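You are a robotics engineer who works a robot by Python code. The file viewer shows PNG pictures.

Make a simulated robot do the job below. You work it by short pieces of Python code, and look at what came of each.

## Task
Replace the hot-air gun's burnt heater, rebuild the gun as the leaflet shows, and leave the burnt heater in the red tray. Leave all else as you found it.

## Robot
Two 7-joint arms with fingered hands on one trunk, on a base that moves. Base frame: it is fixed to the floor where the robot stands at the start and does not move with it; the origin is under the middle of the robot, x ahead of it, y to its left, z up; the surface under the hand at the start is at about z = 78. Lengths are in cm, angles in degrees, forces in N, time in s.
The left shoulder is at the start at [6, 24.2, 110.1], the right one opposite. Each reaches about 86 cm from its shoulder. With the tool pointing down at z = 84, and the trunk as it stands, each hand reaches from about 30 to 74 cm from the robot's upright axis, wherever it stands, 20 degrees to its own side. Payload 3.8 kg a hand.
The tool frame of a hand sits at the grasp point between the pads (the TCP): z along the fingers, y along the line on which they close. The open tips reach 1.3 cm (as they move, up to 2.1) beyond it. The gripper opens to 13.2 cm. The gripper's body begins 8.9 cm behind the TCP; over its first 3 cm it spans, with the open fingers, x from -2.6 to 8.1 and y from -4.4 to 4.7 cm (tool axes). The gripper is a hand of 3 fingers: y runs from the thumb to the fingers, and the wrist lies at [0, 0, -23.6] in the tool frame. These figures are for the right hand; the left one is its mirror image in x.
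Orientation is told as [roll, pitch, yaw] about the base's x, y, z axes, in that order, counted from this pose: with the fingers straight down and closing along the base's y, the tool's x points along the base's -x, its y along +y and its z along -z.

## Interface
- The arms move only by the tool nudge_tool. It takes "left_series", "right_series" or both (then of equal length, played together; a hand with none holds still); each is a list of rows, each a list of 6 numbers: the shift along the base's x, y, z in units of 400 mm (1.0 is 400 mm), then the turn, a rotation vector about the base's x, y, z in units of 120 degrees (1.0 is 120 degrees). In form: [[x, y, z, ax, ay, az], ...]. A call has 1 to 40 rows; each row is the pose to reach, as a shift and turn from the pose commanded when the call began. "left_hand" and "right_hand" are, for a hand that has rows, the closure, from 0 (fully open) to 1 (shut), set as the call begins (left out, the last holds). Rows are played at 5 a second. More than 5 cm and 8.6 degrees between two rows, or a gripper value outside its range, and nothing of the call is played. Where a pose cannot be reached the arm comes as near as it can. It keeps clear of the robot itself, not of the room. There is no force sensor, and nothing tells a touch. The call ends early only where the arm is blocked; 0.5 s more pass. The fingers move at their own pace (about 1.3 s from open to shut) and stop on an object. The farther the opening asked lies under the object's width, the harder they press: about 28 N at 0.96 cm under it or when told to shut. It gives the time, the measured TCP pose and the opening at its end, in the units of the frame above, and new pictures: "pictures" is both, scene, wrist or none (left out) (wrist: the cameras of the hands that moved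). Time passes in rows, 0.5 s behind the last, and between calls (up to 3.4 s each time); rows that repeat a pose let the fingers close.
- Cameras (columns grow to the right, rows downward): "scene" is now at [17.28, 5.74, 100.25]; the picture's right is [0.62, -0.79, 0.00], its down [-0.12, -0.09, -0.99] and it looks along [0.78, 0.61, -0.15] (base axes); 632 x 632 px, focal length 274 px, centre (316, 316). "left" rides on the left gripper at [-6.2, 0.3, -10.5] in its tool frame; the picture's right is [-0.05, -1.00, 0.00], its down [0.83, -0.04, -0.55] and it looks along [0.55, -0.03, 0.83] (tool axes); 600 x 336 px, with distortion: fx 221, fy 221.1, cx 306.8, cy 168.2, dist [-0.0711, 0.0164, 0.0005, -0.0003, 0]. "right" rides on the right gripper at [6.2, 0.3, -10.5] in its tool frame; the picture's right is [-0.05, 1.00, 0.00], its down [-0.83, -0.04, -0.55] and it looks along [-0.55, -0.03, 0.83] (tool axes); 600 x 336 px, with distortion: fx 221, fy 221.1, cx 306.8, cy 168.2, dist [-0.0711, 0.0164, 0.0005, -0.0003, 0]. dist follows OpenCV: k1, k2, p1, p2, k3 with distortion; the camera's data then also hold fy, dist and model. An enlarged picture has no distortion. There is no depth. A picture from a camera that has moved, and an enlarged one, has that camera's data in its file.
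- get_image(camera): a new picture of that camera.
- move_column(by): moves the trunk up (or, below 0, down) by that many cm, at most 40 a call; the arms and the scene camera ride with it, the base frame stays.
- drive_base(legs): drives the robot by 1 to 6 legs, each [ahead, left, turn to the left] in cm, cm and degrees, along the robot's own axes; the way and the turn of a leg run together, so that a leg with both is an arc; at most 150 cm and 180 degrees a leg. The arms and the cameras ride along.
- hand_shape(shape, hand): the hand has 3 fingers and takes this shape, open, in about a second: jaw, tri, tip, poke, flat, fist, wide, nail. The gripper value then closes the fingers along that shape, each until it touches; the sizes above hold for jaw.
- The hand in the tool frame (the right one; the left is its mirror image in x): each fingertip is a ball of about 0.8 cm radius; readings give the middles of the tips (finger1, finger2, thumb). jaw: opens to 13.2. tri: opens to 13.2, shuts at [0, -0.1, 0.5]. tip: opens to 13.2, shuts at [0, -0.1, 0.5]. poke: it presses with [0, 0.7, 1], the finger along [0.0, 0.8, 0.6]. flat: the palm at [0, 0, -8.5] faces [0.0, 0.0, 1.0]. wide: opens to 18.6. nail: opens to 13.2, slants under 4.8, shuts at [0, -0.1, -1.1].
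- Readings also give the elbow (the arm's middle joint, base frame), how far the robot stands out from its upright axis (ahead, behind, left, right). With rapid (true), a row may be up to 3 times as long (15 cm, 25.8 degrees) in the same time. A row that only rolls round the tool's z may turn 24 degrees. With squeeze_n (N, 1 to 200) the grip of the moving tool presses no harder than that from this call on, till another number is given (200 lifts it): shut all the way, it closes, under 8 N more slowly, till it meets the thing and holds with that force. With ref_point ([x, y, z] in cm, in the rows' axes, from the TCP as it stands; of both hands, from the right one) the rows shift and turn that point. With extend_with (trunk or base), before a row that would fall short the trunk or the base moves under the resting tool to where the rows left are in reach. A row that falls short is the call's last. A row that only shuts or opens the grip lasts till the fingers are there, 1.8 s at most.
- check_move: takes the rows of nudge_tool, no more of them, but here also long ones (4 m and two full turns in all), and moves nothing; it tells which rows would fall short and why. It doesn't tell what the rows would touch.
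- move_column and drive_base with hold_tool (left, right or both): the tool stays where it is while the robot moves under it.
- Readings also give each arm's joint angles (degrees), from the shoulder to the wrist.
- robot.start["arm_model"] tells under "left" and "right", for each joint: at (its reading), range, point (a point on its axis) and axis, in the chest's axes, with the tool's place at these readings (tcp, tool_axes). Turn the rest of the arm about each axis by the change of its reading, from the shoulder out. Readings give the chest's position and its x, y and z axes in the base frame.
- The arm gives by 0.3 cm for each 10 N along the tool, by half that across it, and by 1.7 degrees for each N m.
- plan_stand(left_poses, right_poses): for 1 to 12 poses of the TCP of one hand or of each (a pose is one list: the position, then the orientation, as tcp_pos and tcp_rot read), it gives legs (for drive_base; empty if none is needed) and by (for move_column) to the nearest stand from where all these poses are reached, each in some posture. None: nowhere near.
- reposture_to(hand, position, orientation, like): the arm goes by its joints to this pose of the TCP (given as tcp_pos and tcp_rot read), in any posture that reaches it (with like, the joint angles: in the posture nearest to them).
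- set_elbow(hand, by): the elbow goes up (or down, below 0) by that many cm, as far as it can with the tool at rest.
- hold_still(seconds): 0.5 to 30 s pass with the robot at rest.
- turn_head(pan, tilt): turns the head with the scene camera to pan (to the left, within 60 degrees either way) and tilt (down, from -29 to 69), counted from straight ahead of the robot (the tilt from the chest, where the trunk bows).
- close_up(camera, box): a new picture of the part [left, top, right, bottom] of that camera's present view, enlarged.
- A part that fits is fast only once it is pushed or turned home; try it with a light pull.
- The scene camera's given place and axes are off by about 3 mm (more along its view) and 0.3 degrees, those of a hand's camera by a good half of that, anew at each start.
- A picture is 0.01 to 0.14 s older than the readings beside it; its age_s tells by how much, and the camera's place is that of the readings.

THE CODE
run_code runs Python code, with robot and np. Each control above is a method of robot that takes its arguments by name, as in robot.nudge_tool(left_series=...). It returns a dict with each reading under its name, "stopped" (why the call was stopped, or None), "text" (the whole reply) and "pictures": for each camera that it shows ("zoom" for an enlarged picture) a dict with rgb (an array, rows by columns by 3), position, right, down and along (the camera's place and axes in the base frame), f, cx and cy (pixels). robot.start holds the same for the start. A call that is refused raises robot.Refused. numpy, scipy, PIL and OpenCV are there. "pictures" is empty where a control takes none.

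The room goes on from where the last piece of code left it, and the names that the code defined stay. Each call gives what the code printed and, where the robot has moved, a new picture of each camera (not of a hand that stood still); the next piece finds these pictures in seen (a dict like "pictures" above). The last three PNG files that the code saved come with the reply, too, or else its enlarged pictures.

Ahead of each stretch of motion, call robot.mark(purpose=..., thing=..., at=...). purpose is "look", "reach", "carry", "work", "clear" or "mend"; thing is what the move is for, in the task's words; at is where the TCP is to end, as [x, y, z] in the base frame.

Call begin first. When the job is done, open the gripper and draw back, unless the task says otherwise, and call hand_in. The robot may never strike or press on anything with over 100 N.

Request:
begin()

```text
The code runs in /workdir/runs/start0.
clock: 0.0
left_tcp_pos: [28.65, 33.47, 111.82]
left_tcp_rot: [0.0, 0.0, 0.1]
left_opening: 13.22
left_shape: jaw
left_fingertips: [[-1.18, 7.4, 0.51], [1.23, 7.34, 0.54], [-0.05, -7.49, 0.39]]
left_joint angles: [32.2, 108.8, 35.5, 122.3, -48.4, 113.7, -34.8]
left_elbow: [11.54, 53.93, 122.04]
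right_tcp_pos: [36.54, 7.04, 110.5]
right_tcp_rot: [0.0, 0.0, 0.0]
right_opening: 13.19
right_shape: jaw
right_fingertips: [[1.17, 7.39, 0.43], [-1.18, 7.44, 0.53], [-0.03, -7.5, 0.37]]
right_joint angles: [124.6, 25.2, -49.0, 92.4, 105.2, -115.2, 10.8]
right_elbow: [38.89, -19.65, 120.55]
trunk travel left (down, up): [-40.8, 7.3]
robot x, y, heading: [-0.16, -0.05, 0.0]
stands out: [45.0, 28.0, 61.1, 30.1]
chest position: [2.97, 0.03, 111.04]
chest axes: [[0.9229, 0.0, -0.385], [0.0, 1.0, 0.0], [0.385, 0.0, 0.9229]]
head pan, tilt: [38.3, 8.7]
at 0 s; pictures: scene, right, left
```

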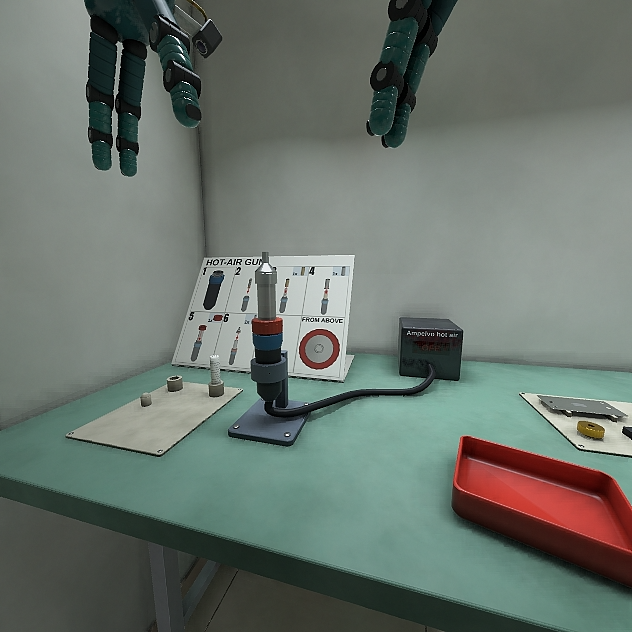

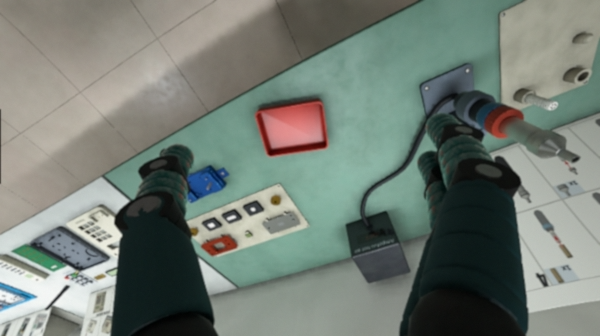

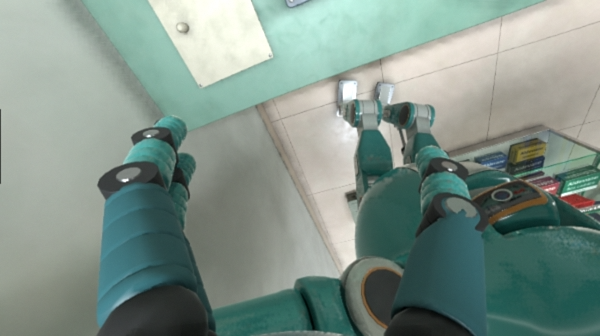

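```python
from PIL import Image
def save(p,name):
    Image.fromarray(p['rgb']).save(name)
def zoom(cam,box,name):
    r=robot.close_up(camera=cam,box=box)
    p=r['pictures']['zoom']; save(p,name); return p
z1=zoom('scene',[165,225,365,400],'a.png')
z2=zoom('scene',[200,240,330,450],'b.png')
z3=zoom('scene',[60,335,260,465],'c.png')
print({k:v for k,v in z1.items() if k!='rgb'}, z1['rgb'].shape)
print(robot.start.keys())
print(robot.start['arm_model'])
print(robot.start['text'])
```

```text
{'position': array([ 17.28,   5.74, 100.25]), 'right': array([ 0.6194, -0.7851,  0.    ]), 'down': array([-0.1184, -0.0934, -0.9886]), 'along': array([ 0.7761,  0.6123, -0.1509]), 'f': 866.0, 'cx': 477.2, 'cy': 327.1, 'age_s': 0.053} (632, 632, 3)
dict_keys(['stopped', 'text', 'clock', 'left_tcp_pos', 'left_tcp_rot', 'left_opening', 'left_shape', 'left_fingertips', 'left_joint angles', 'left_elbow', 'right_tcp_pos', 'right_tcp_rot', 'right_opening', 'right_shape', 'right_fingertips', 'right_joint angles', 'right_elbow', 'trunk travel left (down, up)', 'robot x, y, heading', 'stands out', 'chest position', 'chest axes', 'head pan, tilt', 'pictures', 'arm_model'])
{'left': {'at': [32.18, 108.77, 35.53, 122.34, -48.38, 113.68, -34.82], 'range': [[-66.0, 170.0], [-23.0, 147.0], [-147.0, 147.0], [2.0, 144.0], [-164.0, 164.0], [-115.0, 115.0], [-172.0, 172.0]], 'point': [[2.0, 17.39, 0.0], [3.09, 24.2, 0.3], [2.94, 33.37, 3.37], [3.73, 53.91, 13.14], [7.42, 48.67, 20.78], [14.07, 33.47, 32.37], [16.19, 33.47, 27.3]], 'axis': [[0.0, -0.9553, -0.2955], [0.8464, -0.1574, 0.5088], [0.0147, -0.9481, -0.3177], [0.9252, 0.1334, -0.3553], [-0.3283, 0.7511, -0.5727], [0.7569, 0.5719, 0.3163], [-0.3856, 0.0001, 0.9227]], 'slides': [False, False, False, False, False, False, False], 'tcp': [23.18, 33.46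, 10.57], 'tool_axes': [[-0.9227, -0.0011, -0.3856], [-0.001, 1.0, -0.0006], [0.3856, -0.0001, -0.9227]]}, 'right': {'at': [124.57, 25.21, -49.01, 92.4, 105.24, -115.17, 10.77], 'range': [[-66.0, 170.0], [-23.0, 147.0], [-147.0, 147.0], [2.0, 144.0], [-164.0, 164.0], [-115.0, 115.0], [-172.0, 172.0]], 'point': [[2.0, -17.39, 0.0], [3.68, -23.35, 3.05], [11.57, -23.03, 8.65], [29.12, -19.66, 22.73], [28.45, -10.98, 27.61], [21.99, 7.01, 34.24], [24.11, 7.01, 29.16]], 'axis': [[0.0, -0.9553, 0.2955], [0.5674, -0.2433, -0.7866], [0.8153, 0.0327, 0.5781], [-0.5037, -0.4522, 0.736], [-0.3194, 0.8892, 0.3277], [0.9068, 0.1864, 0.3781], [0.3848, 0.0002, -0.923]], 'slides': [False, False, False, False, False, False, False], 'tcp': [31.08, 7.02, 12.42], 'tool_axes': [[-0.923, 0.0005, -0.3848], [0.0004, 1.0, 0.0004], [0.3848, 0.0002, -0.923]]}}
clock: 0.0
left_tcp_pos: [28.65, 33.47, 111.82]
left_tcp_rot: [0.0, 0.0, 0.1]
left_opening: 13.22
left_shape: jaw
left_fingertips: [[-1.18, 7.4, 0.51], [1.23, 7.34, 0.54], [-0.05, -7.49, 0.39]]
left_joint angles: [32.2, 108.8, 35.5, 122.3, -48.4, 113.7, -34.8]
left_elbow: [11.54, 53.93, 122.04]
right_tcp_pos: [36.54, 7.04, 110.5]
right_tcp_rot: [0.0, 0.0, 0.0]
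right_opening: 13.19
right_shape: jaw
right_fingertips: [[1.17, 7.39, 0.43], [-1.18, 7.44, 0.53], [-0.03, -7.5, 0.37]]
right_joint angles: [124.6, 25.2, -49.0, 92.4, 105.2, -115.2, 10.8]
right_elbow: [38.89, -19.65, 120.55]
trunk travel left (down, up): [-40.8, 7.3]
robot x, y, heading: [-0.16, -0.05, 0.0]
stands out: [45.0, 28.0, 61.1, 30.1]
chest position: [2.97, 0.03, 111.04]
chest axes: [[0.9229, 0.0, -0.385], [0.0, 1.0, 0.0], [0.385, 0.0, 0.9229]]
head pan, tilt: [38.3, 8.7]
at 0 s; pictures: a.png, b.png, c.png
```

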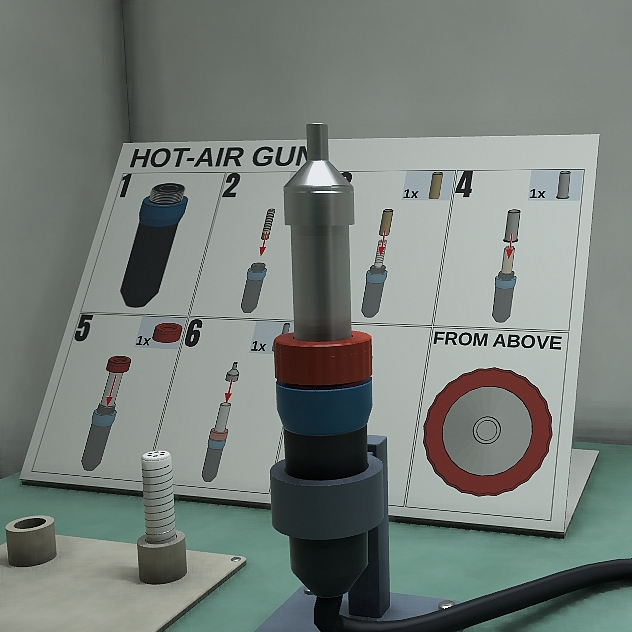

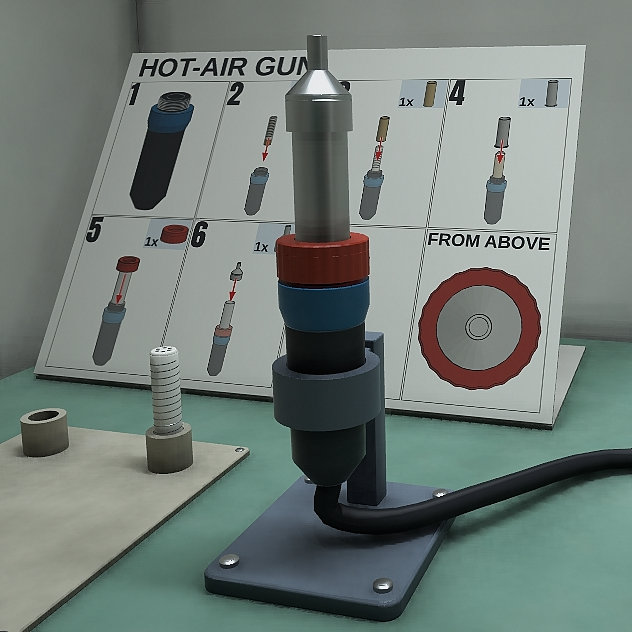

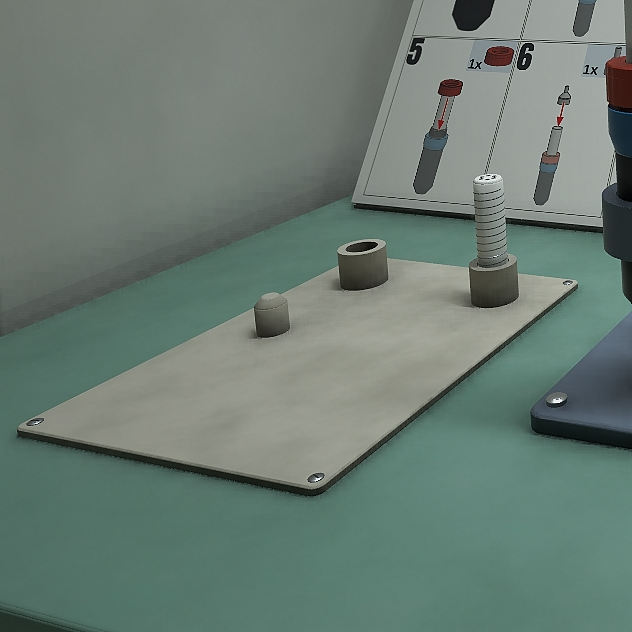

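```python
z1=zoom('scene',[195,255,260,320],'a.png')
z2=zoom('scene',[270,255,355,340],'b.png')
z3=zoom('scene',[180,305,260,385],'c.png')
```

```text
at 0 s; pictures: a.png, b.png, c.png
```

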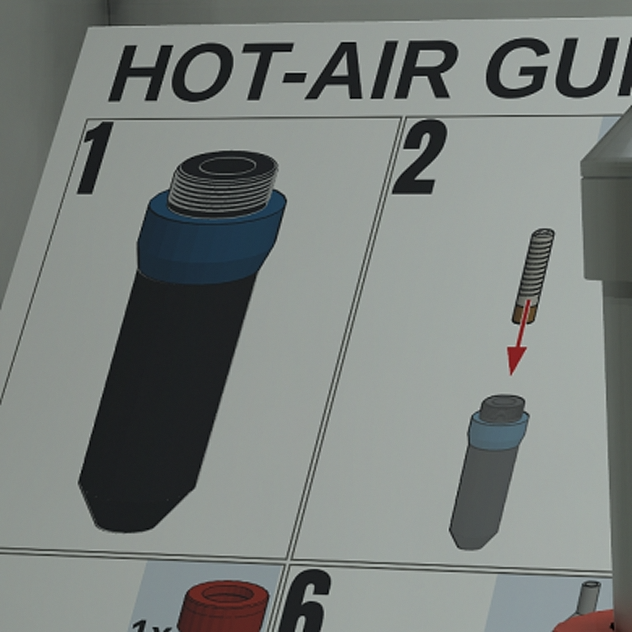

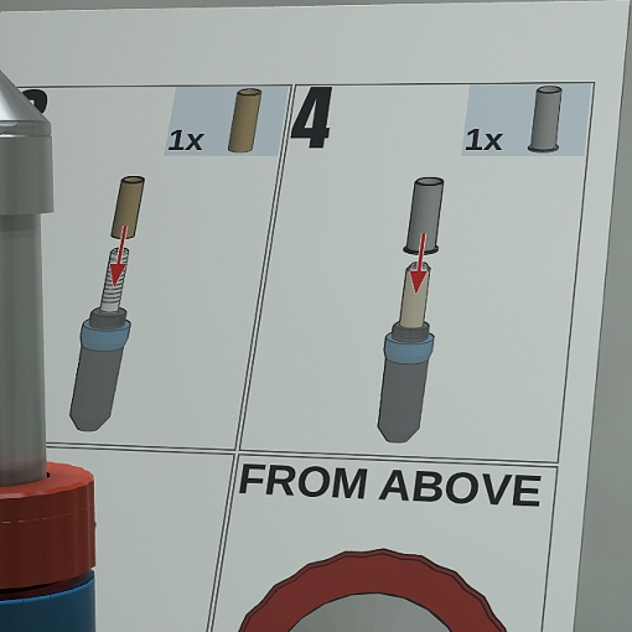

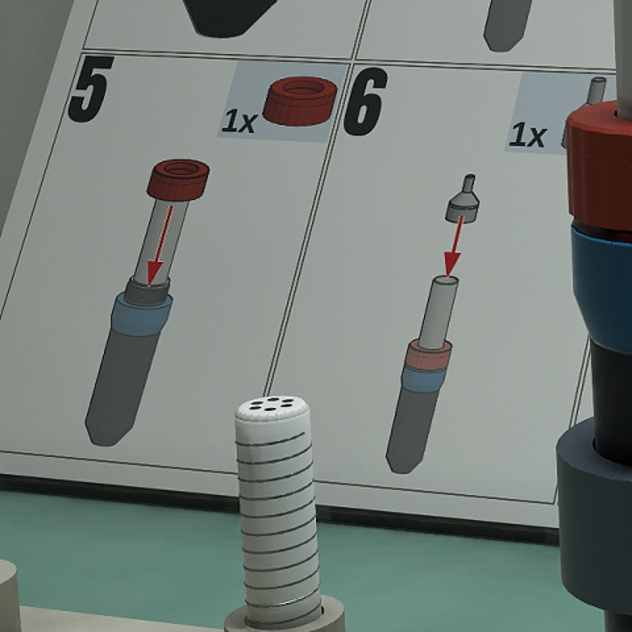

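```python
z1=zoom('right',[400,0,600,200],'a.png')
z2=zoom('right',[480,120,600,300],'b.png')
z3=zoom('left',[120,0,340,140],'c.png')
```

```text
at 0 s; pictures: a.png, b.png, c.png
```

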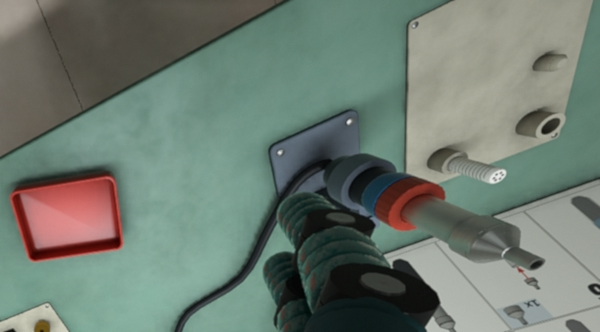

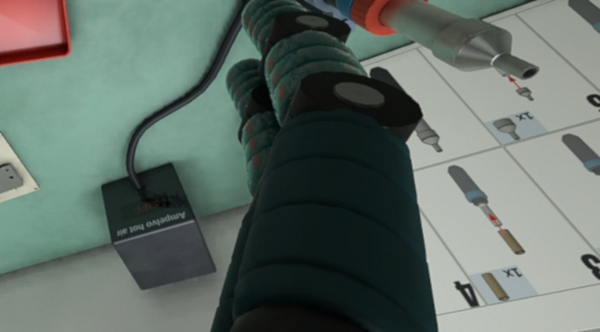

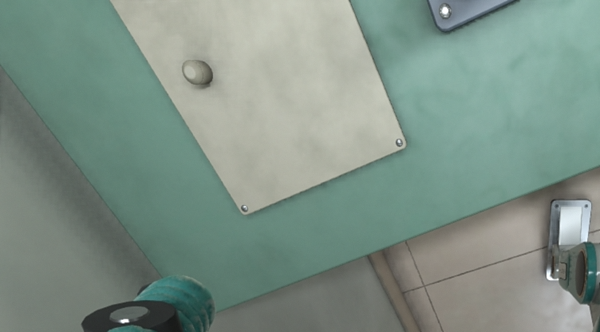

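```python
z1=zoom('scene',[385,305,475,395],'a.png')
z2=zoom('scene',[225,245,310,330],'b.png')
z3=zoom('scene',[225,305,310,390],'c.png')
for z in (z1,z2,z3): print({k:v for k,v in z.items() if k!='rgb'})
for c,p in robot.start['pictures'].items(): print(c,{k:v for k,v in p.items() if k!='rgb'})
```

```text
{'position': array([ 17.28,   5.74, 100.25]), 'right': array([ 0.6194, -0.7851,  0.    ]), 'down': array([-0.1184, -0.0934, -0.9886]), 'along': array([ 0.7761,  0.6123, -0.1509]), 'f': 1924.5, 'cx': -484.5, 'cy': 77.2, 'age_s': 0.053}
{'position': array([ 17.28,   5.74, 100.25]), 'right': array([ 0.6194, -0.7851,  0.    ]), 'down': array([-0.1184, -0.0934, -0.9886]), 'along': array([ 0.7761,  0.6123, -0.1509]), 'f': 2037.7, 'cx': 676.6, 'cy': 527.9, 'age_s': 0.053}
{'position': array([ 17.28,   5.74, 100.25]), 'right': array([ 0.6194, -0.7851,  0.    ]), 'down': array([-0.1184, -0.0934, -0.9886]), 'along': array([ 0.7761,  0.6123, -0.1509]), 'f': 2037.7, 'cx': 676.6, 'cy': 81.8, 'age_s': 0.053}
scene {'position': array([ 17.28,   5.74, 100.25]), 'right': array([ 0.6194, -0.7851,  0.    ]), 'down': array([-0.1184, -0.0934, -0.9886]), 'along': array([ 0.7761,  0.6123, -0.1509]), 'f': 274.1, 'cx': 316.0, 'cy': 316.0, 'age_s': 0.053}
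right {'position': array([ 30.32,   7.33, 121.13]), 'right': array([ 0.0519,  0.9986, -0.    ]), 'down': array([ 0.8319, -0.0432,  0.5531]), 'along': array([ 0.5524, -0.0287, -0.8331]), 'f': 221.0, 'cx': 306.8, 'cy': 168.2, 'fy': 221.1, 'dist': array([-0.0711,  0.0164,  0.0005, -0.0003,  0.    ]), 'model': 'radial', 'age_s': 0.052}
left {'position': array([ 34.59,  33.69, 122.28]), 'right': array([ 5.500e-02, -9.985e-01, -5.000e-04]), 'down': array([-0.8306, -0.0461,  0.5549]), 'along': array([-0.5542, -0.0301, -0.8319]), 'f': 221.0, 'cx': 306.8, 'cy': 168.2, 'fy': 221.1, 'dist': array([-0.0711,  0.0164,  0.0005, -0.0003,  0.    ]), 'model': 'radial', 'age_s': 0.037}
at 0 s; pictures: a.png, b.png, c.png
```

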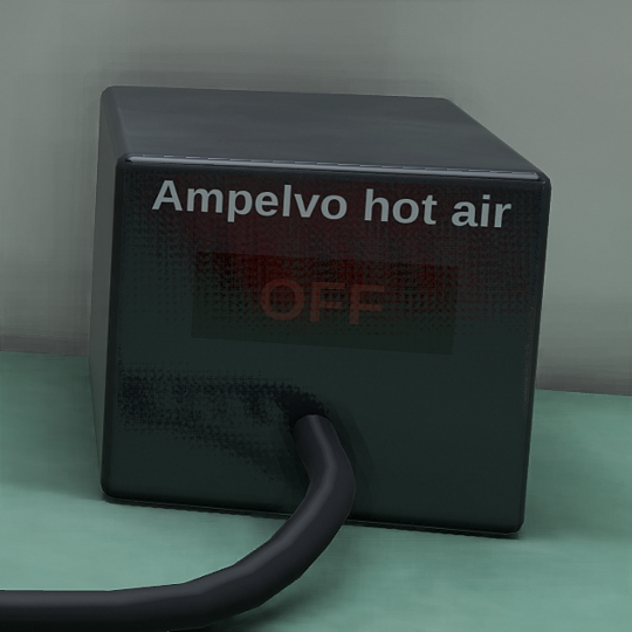

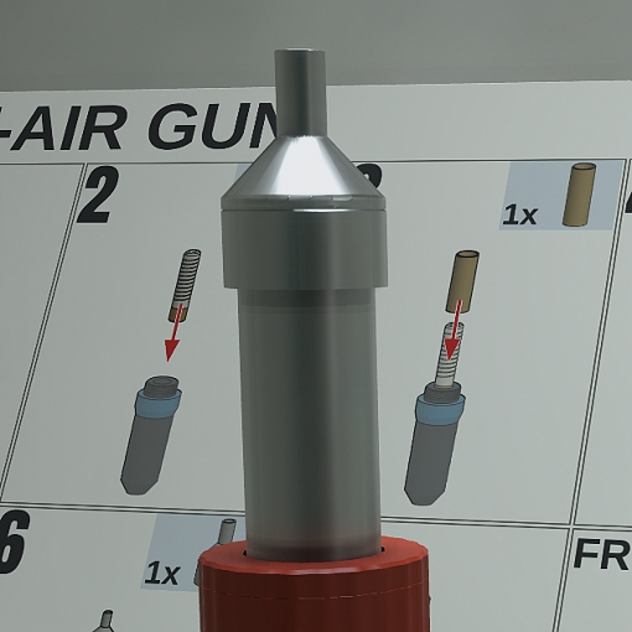

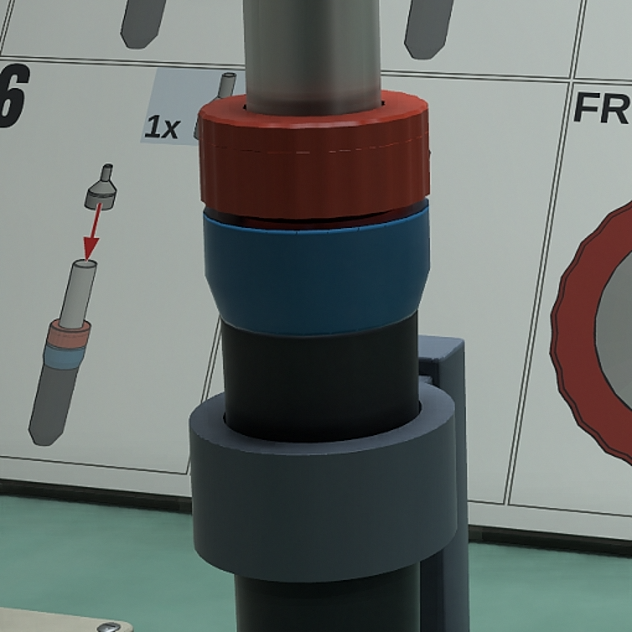

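```python
import cv2
from scipy.spatial.transform import Rotation as Rot
np.set_printoptions(precision=2,suppress=True,linewidth=150)
def ray(p,u,v):
    fx=p['f']; fy=p.get('fy',fx)
    if 'dist' in p and p['dist'] is not None and np.any(p['dist']):
        K=np.array([[fx,0,p['cx']],[0,fy,p['cy']],[0,0,1.]])
        x,y=cv2.undistortPointsIter(np.array([[[u,v]]],float),K,np.array(p['dist'],float),None,None,(3,100,1e-9))[0,0]
    else:
        x=(u-p['cx'])/fx; y=(v-p['cy'])/fy
    d=np.array(p['along'])+x*np.array(p['right'])+y*np.array(p['down'])
    return np.array(p['position'],float), d/np.linalg.norm(d)
def proj(p,X):
    d=np.array(X,float)-p['position']
    x=d@p['right']/(d@p['along']); y=d@p['down']/(d@p['along'])
    if 'dist' in p and p['dist'] is not None and np.any(p['dist']):
        k1,k2,p1,p2,k3=p['dist']; r2=x*x+y*y; s=1+k1*r2+k2*r2*r2+k3*r2**3
        x,y=x*s+2*p1*x*y+p2*(r2+2*x*x), y*s+p1*(r2+2*y*y)+2*p2*x*y
    return np.array([p['f']*x+p['cx'],p.get('fy',p['f'])*y+p['cy']])
def tri(*rays):
    A=np.zeros((3,3));b=np.zeros(3)
    for o,d in rays:
        M=np.eye(3)-np.outer(d,d);A+=M;b+=M@o
    X=np.linalg.solve(A,b)
    return X,[float(np.linalg.norm(np.cross(X-o,d))) for o,d in rays]
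def atz(p,u,v,z):
    o,d=ray(p,u,v); return o+d*(z-o[2])/d[2]
def meta(p): return {k:v for k,v in p.items() if k!='rgb'}
R1=zoom('right',[470,50,600,180],'a.png')
R2=zoom('right',[400,0,520,130],'b.png')
R3=zoom('right',[500,0,600,120],'c.png')
for z in (R1,R2,R3): print(meta(z),z['rgb'].shape)
```

```text
{'position': array([ 30.32,   7.33, 121.13]), 'right': array([ 0.05,  1.  , -0.  ]), 'down': array([ 0.83, -0.04,  0.55]), 'along': array([ 0.55, -0.03, -0.83]), 'f': 520.7, 'cx': -182.1, 'cy': 302.3, 'age_s': 0.052} (332, 600, 3)
{'position': array([ 30.32,   7.33, 121.13]), 'right': array([ 0.05,  1.  , -0.  ]), 'down': array([ 0.83, -0.04,  0.55]), 'along': array([ 0.55, -0.03, -0.83]), 'f': 511.4, 'cx': -76.8, 'cy': 421.5, 'age_s': 0.052} (332, 600, 3)
{'position': array([ 30.32,   7.33, 121.13]), 'right': array([ 0.05,  1.  , -0.  ]), 'down': array([ 0.83, -0.04,  0.55]), 'along': array([ 0.55, -0.03, -0.83]), 'f': 556.7, 'cx': -236.0, 'cy': 460.1, 'age_s': 0.052} (332, 600, 3)
at 0 s; pictures: a.png, b.png, c.png
```

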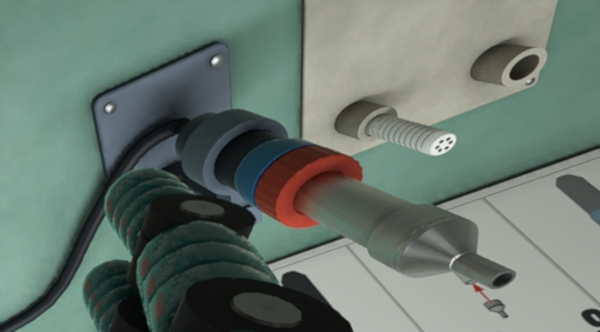

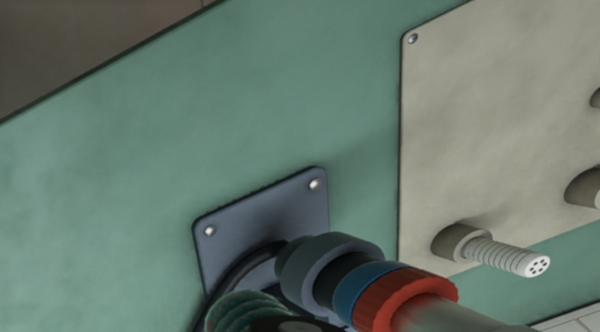

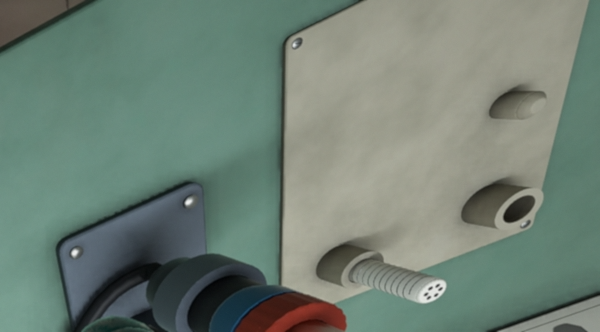

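```python
S0=robot.start['pictures']['scene']
Sm=zoom('scene',[125,345,235,455],'a.png')
Sb=zoom('scene',[215,360,315,460],'b.png')
Sg=z2; Sg2=z3
print('tip',tri(ray(Sg,299.5,49),ray(R1,505,278)))
L0=robot.start['pictures']['left']
```

```text
tip (array([ 42.46,  34.22, 103.23]), [0.009966465249855819, 0.009966465249859304])
at 0 s; pictures: a.png, b.png
```

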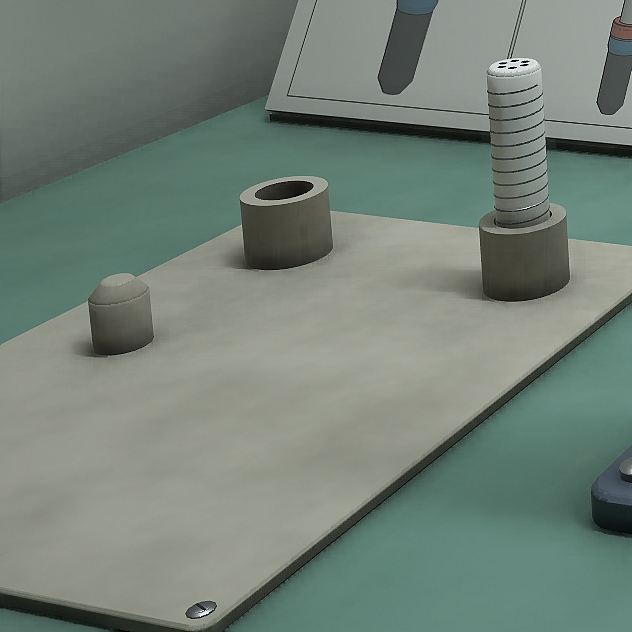

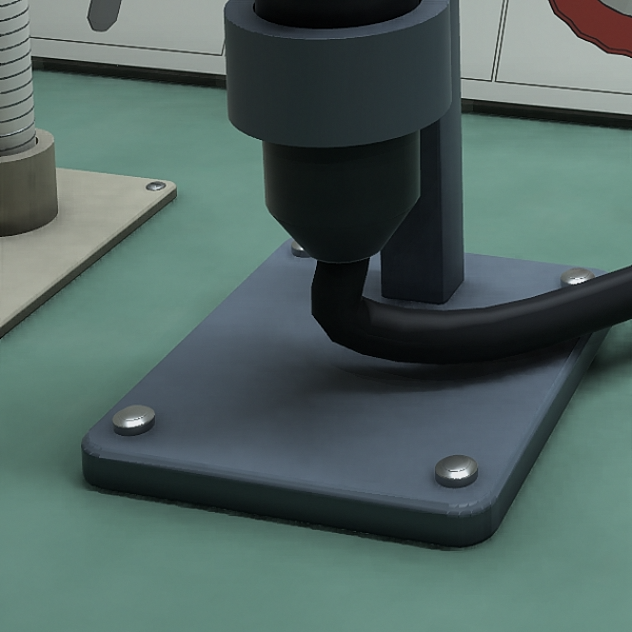

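```python
print('heater top',tri(ray(Sm,514.5,65),ray(R3,433.5,291)))
print('cup top',tri(ray(Sm,284,190),ray(R3,519.5,208.5)))
print('peg top',tri(ray(Sm,118,277),ray(R3,539,103)))
print('mat screw',tri(ray(Sm,201,608),ray(R3,296.5,43)))
print('holder screws',tri(ray(Sb,133,417),ray(R3,189,201.5)),tri(ray(Sb,456,468),ray(R3,75.5,252.5)))
G=np.array([42.46,34.22])
def prof(p,u1,u2,v,C):
    # diameter and height at silhouette points for vertical axis C
    out=[]
    for u in (u1,u2):
        o,d=ray(p,u,v); t=((C-o[:2])@d[:2])/(d[:2]@d[:2]); X=o+t*d
        n=np.array([d[1],-d[0]])/np.linalg.norm(d[:2])
        out.append(((X[:2]-C)@n,X[2]))
    return 'dia %.2f off %.2f z %.2f'%(abs(out[1][0]-out[0][0]),(out[1][0]+out[0][0])/2,(out[0][1]+out[1][1])/2)
for n,a in dict(tip=(275,325,50),tipbase=(277,327,135),nozshoulder=(221,386,200),nozbot=(224,388,287),tube=(238,375,295),tubebot=(246,381,550),ringtop=(198,429,556)).items(): print(n,prof(Sg,*a,G))
for n,a in dict(ringtop=(198,429,108),ringbot=(202,431,197),bluetop=(203,430,209),bluemid=(205,430,268),bluebot=(221,418,315),clamptop=(189,454,412),clampbot=(194,456,540)).items(): print(n,prof(Sg2,*a,G))
R0=robot.start['pictures']['right']
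for uv in [(257,110),(323,100),(327,148),(268,156)]: print(atz(R0,*uv,81))
for uv in [(462,437),(453,482),(612,475)]: print(atz(S0,*uv,81))
```

```text
heater top (array([43.11, 49.16, 85.79]), [0.015597380784865231, 0.015597380784861038])
cup top (array([39.51, 57.39, 80.84]), [0.014696310298721501, 0.014696310298723243])
peg top (array([33.44, 54.43, 80.81]), [0.044396480524932766, 0.0443964805249357])
mat screw (array([29.6 , 39.89, 78.77]), [0.00469913585251892, 0.004699135852520169])
holder screws (array([38.15, 36.24, 79.41]), [0.07079422078913251, 0.07079422078915625]) (array([41.18, 29.34, 79.38]), [0.07900179372008452, 0.07900179372007601])
tip dia 0.88 off 0.01 z 103.21
tipbase dia 0.89 off 0.01 z 101.71
nozshoulder dia 2.94 off 0.01 z 100.55
nozbot dia 2.94 off 0.01 z 98.99
tube dia 2.46 off 0.01 z 98.84
tubebot dia 2.47 off 0.02 z 94.13
ringtop dia 4.22 off 0.03 z 94.03
ringtop dia 4.22 off 0.03 z 94.06
ringbot dia 4.22 off 0.04 z 92.38
bluetop dia 4.18 off 0.03 z 92.15
bluemid dia 4.16 off 0.02 z 91.02
bluebot dia 3.66 off 0.03 z 90.10
clamptop dia 4.96 off 0.03 z 88.23
clampbot dia 4.95 off 0.03 z 85.69
[43.41 -2.67 81.  ]
[42.21  9.67 81.  ]
[52.16 10.36 81.  ]
[53.42 -2.06 81.  ]
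[51.82 10.75 81.  ]
[43.32  9.93 81.  ]
[53.86 -1.96 81.  ]
at 0 s; pictures: none, as the robot has not moved
```

```python
H=np.array([43.11,49.16]); CUP=np.array([39.51,57.39]); PEG=np.array([33.44,54.43])
Sh=zoom('scene',[190,350,240,400],'a.png')
Sp=zoom('scene',[135,365,190,420],'b.png')
for n,a in dict(top=(487,541,72),low=(495,550,210),cuptop=(479,567,218),cupbot=(483,570,285)).items(): print('H',n,prof(Sm,*a,H))
for n,a in dict(top=(240,329,192),inner=(254,314,190),bot=(245,333,255)).items(): print('CUP',n,prof(Sm,*a,CUP))
for n,a in dict(sh=(88,150,295),bot=(93,154,343)).items(): print('PEG',n,prof(Sm,*a,PEG))
Sa=zoom('scene',[60,335,260,465],'c.png')
for uv in [(35,421),(316,477),(568,283)]: print(atz(Sa,*uv,78.77))
print('table edge',[atz(S0,*uv,78.4) for uv in [(0,476),(300,550),(560,612)]])
print('leaflet',[atz(S0,*uv,78.4) for uv in [(172,366),(343,383)]])
```

```text
H top dia 1.56 off -0.00 z 85.57
H low dia 1.62 off 0.01 z 81.07
H cuptop dia 2.59 off 0.02 z 80.81
H cupbot dia 2.57 off 0.01 z 78.58
CUP top dia 2.58 off 0.04 z 80.77
CUP inner dia 1.74 off 0.02 z 80.83
CUP bot dia 2.56 off 0.02 z 78.58
PEG sh dia 1.49 off 0.03 z 80.25
PEG bot dia 1.48 off 0.02 z 78.78
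[23.71 53.44 78.77]
[29.58 39.87 78.77]
[46.8  47.32 78.77]
table edge [array([17.07, 49.65, 78.4 ]), array([31.31, 18.44, 78.4 ]), array([38.79,  2.38, 78.4 ])]
leaflet [array([45.59, 72.21, 78.4 ]), array([62.26, 34.25, 78.4 ])]
at 0 s; pictures: a.png, b.png, c.png
```

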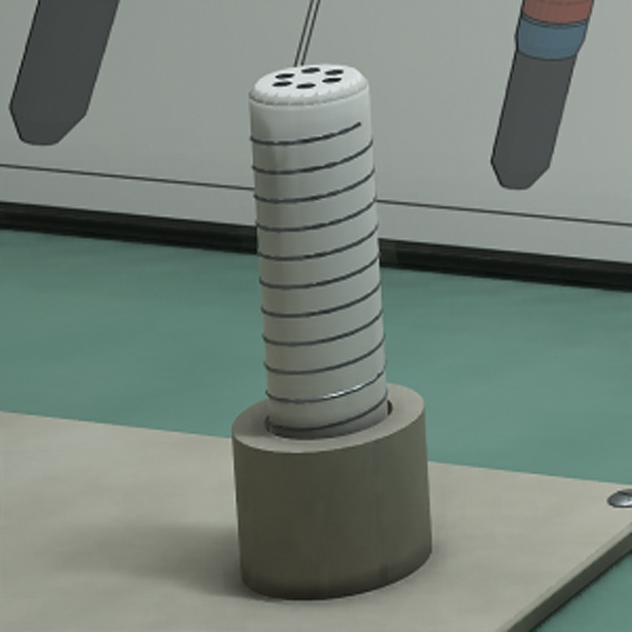

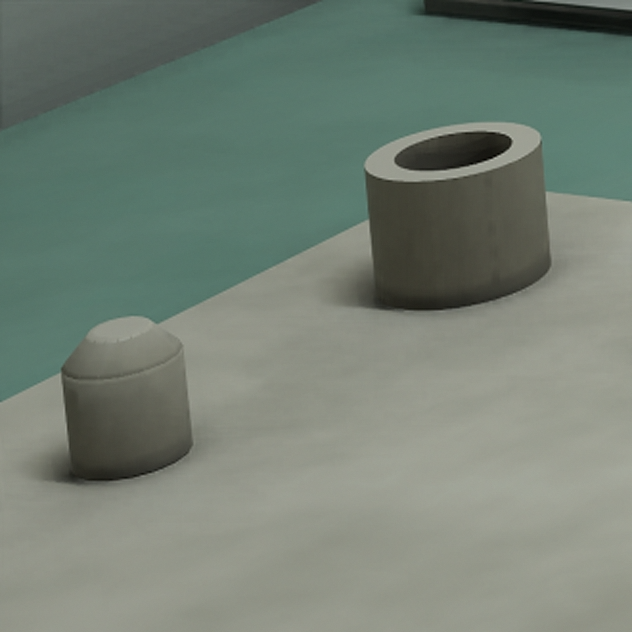

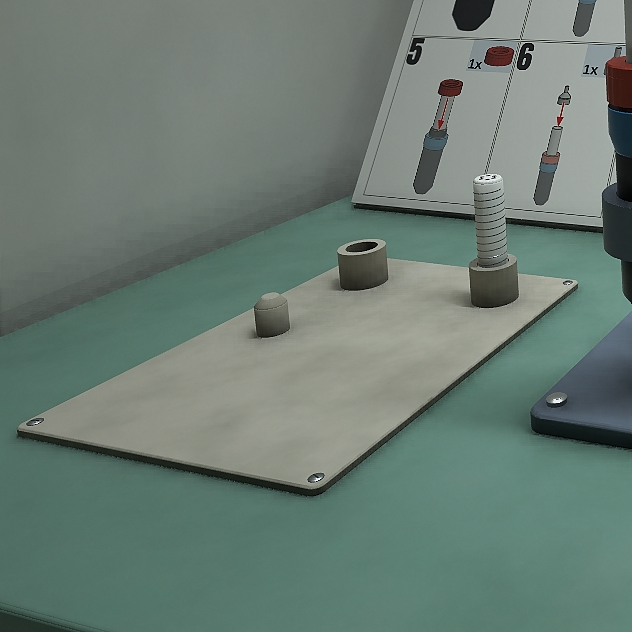

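```python
print('table left edge',[atz(S0,*uv,78.35) for uv in [(0,430),(80,398),(165,364)]])
print('table left edge L',[atz(L0,*uv,78.35) for uv in [(80,5),(130,70),(165,115)]])
print('wall/floor L',[atz(L0,*uv,0) for uv in [(258,105),(300,195),(340,275)]])
def Rtool(rpy):
    R0_=np.diag([-1.,1,-1])
    return Rot.from_euler('xyz',rpy,degrees=True).as_matrix()@R0_
state=dict(robot.start)
def rows_to(h,poses,st=None):
    st=st or state
    p0=np.array(st[h+'_tcp_pos']);r0=Rot.from_euler('xyz',st[h+'_tcp_rot'],degrees=True)
    out=[]
    for p,rpy in poses:
        r=Rot.from_euler('xyz',rpy,degrees=True)
        out.append(list((np.array(p)-p0)/40)+list((r*r0.inv()).as_rotvec(degrees=True)/120))
    return out
for yaw in (-90,-45,0,45,90,135):
    r=robot.check_move(left_series=rows_to('left',[((42.46,34.22,110),(0,0,yaw/2)),((42.46,34.22,106),(0,0,yaw)),((42.46,34.22,93),(0,0,yaw))]))
    print(yaw,r['text'])
print(r.keys())
```

```text
table left edge [array([17.78, 63.35, 78.35]), array([27.45, 67.54, 78.35]), array([45.27, 75.25, 78.35])]
table left edge L [array([36.28, 72.1 , 78.35]), array([26.1 , 67.24, 78.35]), array([17.19, 62.81, 78.35])]
wall/floor L [array([-5.69, 59.05,  0.  ]), array([-70.43,  32.9 ,   0.  ]), array([-173.97,  -11.23,    0.  ])]
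-90 every row is in reach
left fingertips at the last pose, as now bent (base frame): [[49.7, 33.0, 92.5], [49.7, 35.4, 92.5], [34.8, 34.2, 92.6]]
-45 every row is in reach
left fingertips at the last pose, as now bent (base frame): [[48.4, 38.6, 92.5], [46.7, 40.3, 92.5], [37.0, 28.9, 92.6]]
0 every row is in reach
left fingertips at the last pose, as now bent (base frame): [[43.5, 41.6, 92.5], [41.1, 41.6, 92.5], [42.3, 26.7, 92.6]]
45 every row is in reach
left fingertips at the last pose, as now bent (base frame): [[37.9, 40.3, 92.5], [36.2, 38.6, 92.5], [47.6, 28.9, 92.6]]
90 every row is in reach
left fingertips at the last pose, as now bent (base frame): [[34.9, 35.4, 92.5], [34.9, 33.0, 92.5], [49.8, 34.2, 92.6]]
135 every row is in reach
left fingertips at the last pose, as now bent (base frame): [[36.2, 29.8, 92.5], [37.9, 28.1, 92.5], [47.6, 39.5, 92.6]]
dict_keys(['stopped', 'text', 'every row is in reach', 'left fingertips at the last pose, as now bent (base frame)', 'pictures'])
at 0 s; pictures: scene
```

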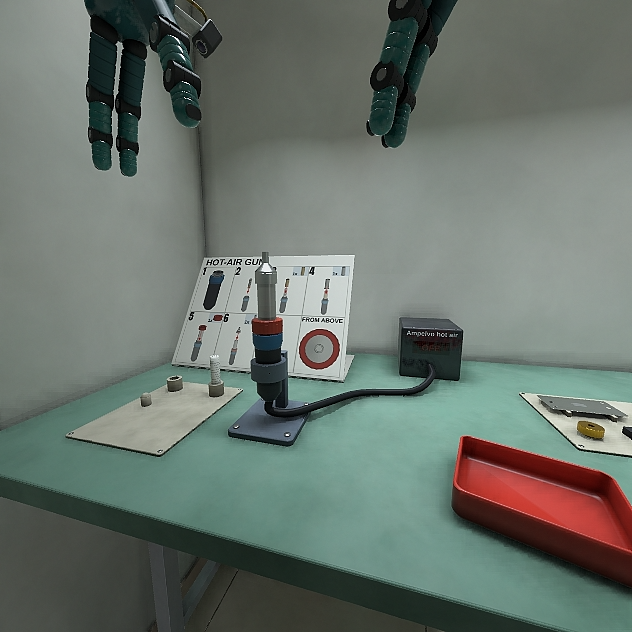

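```python
from scipy.interpolate import PchipInterpolator
cmd={h:dict(p=np.array(robot.start[h+'_tcp_pos'],float),yaw=0.0,tilt=np.zeros(2)) for h in ('left','right')}
def Rof(yaw,tilt=(0,0)):
    return Rot.from_rotvec([tilt[0],tilt[1],0],degrees=True)*Rot.from_euler('z',yaw,degrees=True)
def show(r,h='left'):
    global state
    state=r
    print('t',r['clock'],'stopped',r['stopped'],'| tcp',r[h+'_tcp_pos'],r[h+'_tcp_rot'],'cmd',cmd[h]['p'],round(cmd[h]['yaw'],1),'open',r[h+'_opening'])
    print('   tips',r[h+'_fingertips'],'q',r[h+'_joint angles'])
    e=np.array(r[h+'_elbow']); print('   elbow',e,'v=%.1f'%(e[:2]@[-0.397,0.918]),'out',r['stands out'],'chest',r['chest position'],'base',r['robot x, y, heading'])
def path(h,wps,vmax=3.5,wmax=7.5,n=None,ease=True):
    # wps: list of (x,y,z,yaw); smooth monotone path with eased ends
    c=cmd[h]; P=np.array([list(c['p'])+[c['yaw']]]+[list(w) for w in wps],float)
    d=np.diff(P,axis=0); L=np.maximum(np.linalg.norm(d[:,:3],axis=1)/vmax,np.abs(d[:,3])/wmax)+1e-6
    s=np.r_[0,np.cumsum(L)]
    f=PchipInterpolator(s,P,axis=0) if len(P)>2 else (lambda t: P[0]+np.outer(np.array(t)/s[-1],d[0]))
    N=n or max(2,int(np.ceil(s[-1]))+(2 if ease else 0))
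    while True:
        v=np.ones(N)
        if ease and N>=4: v[0]=0.4; v[1]=0.8; v[-1]=0.3; v[-2]=0.7
        t=np.cumsum(v)/v.sum()*s[-1]; Q=f(t)
        dd=np.diff(np.vstack([P[0],Q]),axis=0)
        if np.linalg.norm(dd[:,:3],axis=1).max()<4.9 and np.abs(dd[:,3]).max()<max(8.4,wmax*1.04): return Q
        N+=1
def mkrows(h,Q,tilts=None):
    c=cmd[h]; R0_=Rof(c['yaw'],c['tilt']); rows=[]
    for i,q in enumerate(Q):
        tl=c['tilt'] if tilts is None else tilts[i]
        rv=(Rof(q[3],tl)*R0_.inv()).as_rotvec(degrees=True)
        rows.append([float(x) for x in list((q[:3]-c['p'])/40)+list(rv/120)])
    return rows
def play(h,Q,grip=None,sq=None,tilts=None,pics=None,quiet=False,**kw):
    Q=np.array(Q,float); a={h+'_series':mkrows(h,Q,tilts)}
    if grip is not None: a[h+'_hand']=float(grip)
    if sq is not None: a['squeeze_n']=sq
    if pics: a['pictures']=pics
    r=robot.nudge_tool(**a,**kw)
    cmd[h]['p']=Q[-1,:3].copy(); cmd[h]['yaw']=float(Q[-1,3])
    if tilts is not None: cmd[h]['tilt']=np.array(tilts[-1],float)
    if not quiet or r['stopped']: show(r,h)
    else: globals()['state']=r
    return r
def go(h,wps,grip=None,sq=None,pics=None,quiet=False,**k):
    return play(h,path(h,wps,**k),grip,sq,pics=pics,quiet=quiet)
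def here(h): return list(cmd[h]['p'])+[cmd[h]['yaw']]
def op(w): return 1-w/13.2
robot.mark(purpose='reach',thing='nozzle',at=[42.46,34.22,100.45])
r=go('left',[(38,34,109.5,18),(42.46,34.22,106.0,30)],grip=op(5.5))
print(r['text'])
```

```text
t 1.9 stopped None | tcp [42.23, 34.39, 106.02] [0.1, -0.1, 30.1] cmd [ 42.46  34.22 106.  ] 30.0 open 5.23
   tips [[-1.24, 3.26, 0.46], [1.22, 3.26, 0.49], [-0.03, -3.69, 0.44]] q [6.2, 133.8, 24.8, 103.4, -49.6, 83.0, -31.1]
   elbow [ 15.23  46.23 131.42] v=36.4 out [50.1, 28.0, 54.6, 30.1] chest [2.96, 0.04, 111.04] base [-0.16, -0.05, 0.0]
clock: 1.9
left_tcp_pos: [42.23, 34.39, 106.02]
left_tcp_rot: [0.1, -0.1, 30.1]
left_opening: 5.23
left_shape: jaw
left_fingertips: [[-1.24, 3.26, 0.46], [1.22, 3.26, 0.49], [-0.03, -3.69, 0.44]]
left_joint angles: [6.2, 133.8, 24.8, 103.4, -49.6, 83.0, -31.1]
left_elbow: [15.23, 46.23, 131.42]
right_tcp_pos: [36.53, 7.05, 110.51]
right_tcp_rot: [0.0, 0.0, 0.0]
right_opening: 13.19
right_shape: jaw
right_fingertips: [[1.17, 7.39, 0.43], [-1.18, 7.44, 0.53], [-0.03, -7.5, 0.37]]
right_joint angles: [124.6, 25.2, -49.0, 92.4, 105.2, -115.2, 10.8]
right_elbow: [38.61, -19.54, 120.88]
left joints allow a turn about the tool's z of: [140.0, -210.0]
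trunk travel left (down, up): [-40.8, 7.3]
robot x, y, heading: [-0.16, -0.05, 0.0]
stands out: [50.1, 28.0, 54.6, 30.1]
chest position: [2.96, 0.04, 111.04]
chest axes: [[0.9229, 0.0, -0.385], [0.0, 1.0, -0.0001], [0.385, 0.0001, 0.9229]]
head pan, tilt: [38.3, 8.7]
at 2 s; pictures: scene, left
```

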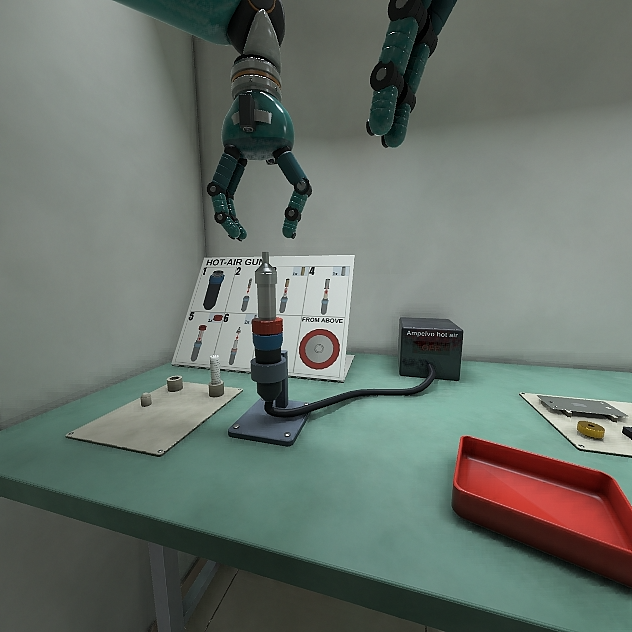

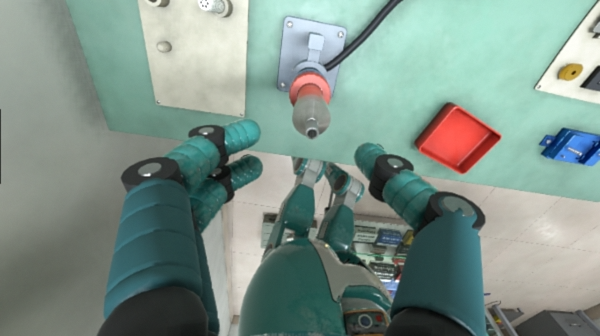

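```python
rr=robot.get_image(camera='left'); print(rr['text']); print(meta(rr['pictures']['left']))
Lz=zoom('left',[262,60,362,150],'a.png'); print(meta(Lz))
Sz=zoom('scene',[205,190,315,300],'b.png'); print(meta(Sz))
Lw=zoom('left',[130,0,380,130],'c.png'); print(meta(Lw))
def tipsW(h='left',st=None):
    st=st or state
    return np.array(st[h+'_tcp_pos'])+(Rtool(st[h+'_tcp_rot'])@np.array(st[h+'_fingertips']).T).T
for t in tipsW(): print(t,proj(Sz,t))
print(proj(Lz,[42.46,34.22,103.23]))
```

```text
taken
{'position': array([ 47.39,  37.6 , 116.58]), 'right': array([ 0.55, -0.84,  0.  ]), 'down': array([-0.7 , -0.45,  0.55]), 'along': array([-0.46, -0.3 , -0.83]), 'f': 221.0, 'cx': 306.8, 'cy': 168.2, 'fy': 221.1, 'dist': array([-0.07,  0.02,  0.  , -0.  ,  0.  ]), 'model': 'radial', 'age_s': 0.041}
{'position': array([ 47.39,  37.6 , 116.58]), 'right': array([ 0.55, -0.84,  0.  ]), 'down': array([-0.7 , -0.45,  0.55]), 'along': array([-0.46, -0.3 , -0.83]), 'f': 793.7, 'cx': 280.8, 'cy': 397.1, 'age_s': 0.041}
{'position': array([ 17.27,   5.75, 100.25]), 'right': array([ 0.62, -0.79,  0.  ]), 'down': array([-0.12, -0.09, -0.99]), 'along': array([ 0.78,  0.61, -0.15]), 'f': 1574.6, 'cx': 637.7, 'cy': 723.9, 'age_s': 0.056}
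{'position': array([ 47.39,  37.6 , 116.58]), 'right': array([ 0.55, -0.84,  0.  ]), 'down': array([-0.7 , -0.45,  0.55]), 'along': array([-0.46, -0.3 , -0.83]), 'f': 498.0, 'cx': 427.1, 'cy': 412.5, 'age_s': 0.041}
[ 41.67  37.83 105.57] [217.73 259.34]
[ 39.54  36.6  105.53] [173.65 245.65]
[ 44.11  31.21 105.57] [488.79 245.49]
[288.37 263.27]
at 2 s; pictures: a.png, b.png, c.png
```

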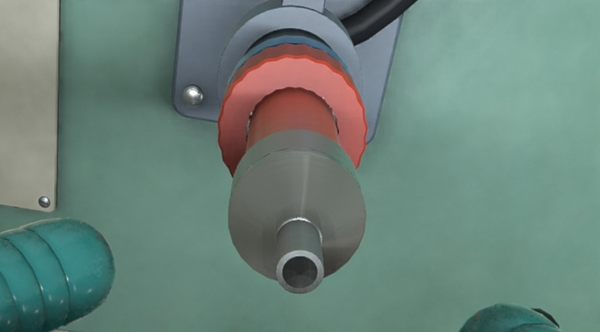

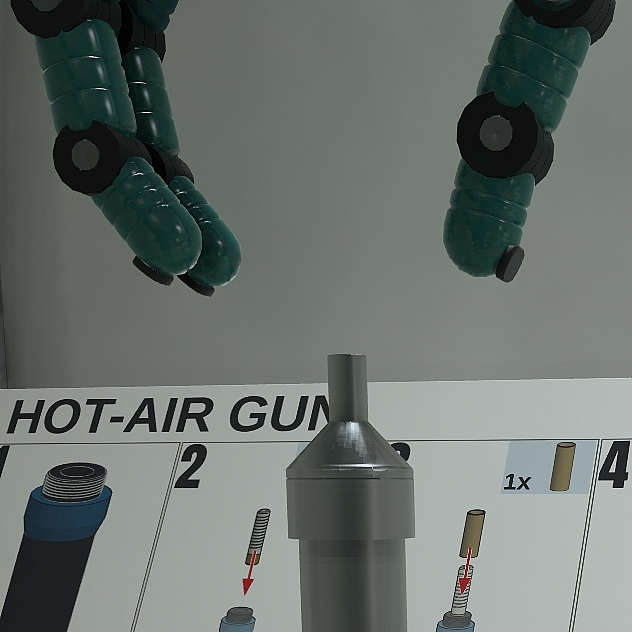

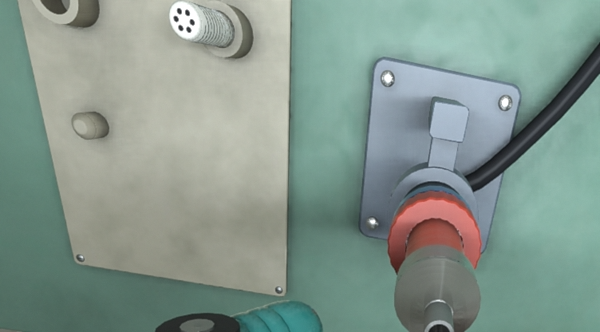

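```python
np.set_printoptions(precision=3,suppress=True,linewidth=160)
print(meta(seen['left'])); print(meta(rr['pictures']['left']))
def camtool(p,st,h):
    R=Rtool(st[h+'_tcp_rot']); return R.T@(p['position']-np.array(st[h+'_tcp_pos'])), R.T@p['along'],R.T@p['right']
print(camtool(seen['left'],state,'left')); print(camtool(L0,robot.start,'left')); print(camtool(R0,robot.start,'right'))
print(robot.check_move(left_series=[[0,0,0,0,0,0]])['text'], tipsW())
La=zoom('left',[140,0,240,60],'a.png')
Lb=zoom('left',[270,5,370,105],'b.png')
Lc=zoom('left',[145,70,265,130],'c.png')
```

```text
{'position': array([ 47.39,  37.6 , 116.58]), 'right': array([ 0.546, -0.838,  0.   ]), 'down': array([-0.697, -0.454,  0.555]), 'along': array([-0.465, -0.303, -0.832]), 'f': 221.0, 'cx': 306.8, 'cy': 168.2, 'fy': 221.1, 'dist': array([-0.071,  0.016,  0.001, -0.   ,  0.   ]), 'model': 'radial', 'age_s': 0.041}
{'position': array([ 47.39,  37.6 , 116.58]), 'right': array([ 0.546, -0.838,  0.   ]), 'down': array([-0.697, -0.454,  0.555]), 'along': array([-0.465, -0.303, -0.832]), 'f': 221.0, 'cx': 306.8, 'cy': 168.2, 'fy': 221.1, 'dist': array([-0.071,  0.016,  0.001, -0.   ,  0.   ]), 'model': 'radial', 'age_s': 0.041}
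(array([ -6.092,   0.208, -10.549]), array([ 0.555, -0.031,  0.831]), array([-0.052, -0.999, -0.002]))
(array([ -5.94,   0.21, -10.46]), array([ 0.554, -0.029,  0.832]), array([-0.053, -0.999,  0.001]))
(array([  6.22,   0.29, -10.63]), array([-0.552, -0.029,  0.833]), array([-0.052,  0.999,  0.   ]))
every row is in reach
left fingertips at the last pose, as now bent (base frame): [[41.7, 37.7, 105.5], [39.6, 36.5, 105.5], [44.2, 31.0, 105.6]] [[ 41.668  37.833 105.568]
 [ 39.54   36.6   105.534]
 [ 44.107  31.214 105.574]]
at 2 s; pictures: scene, a.png, b.png, c.png
```

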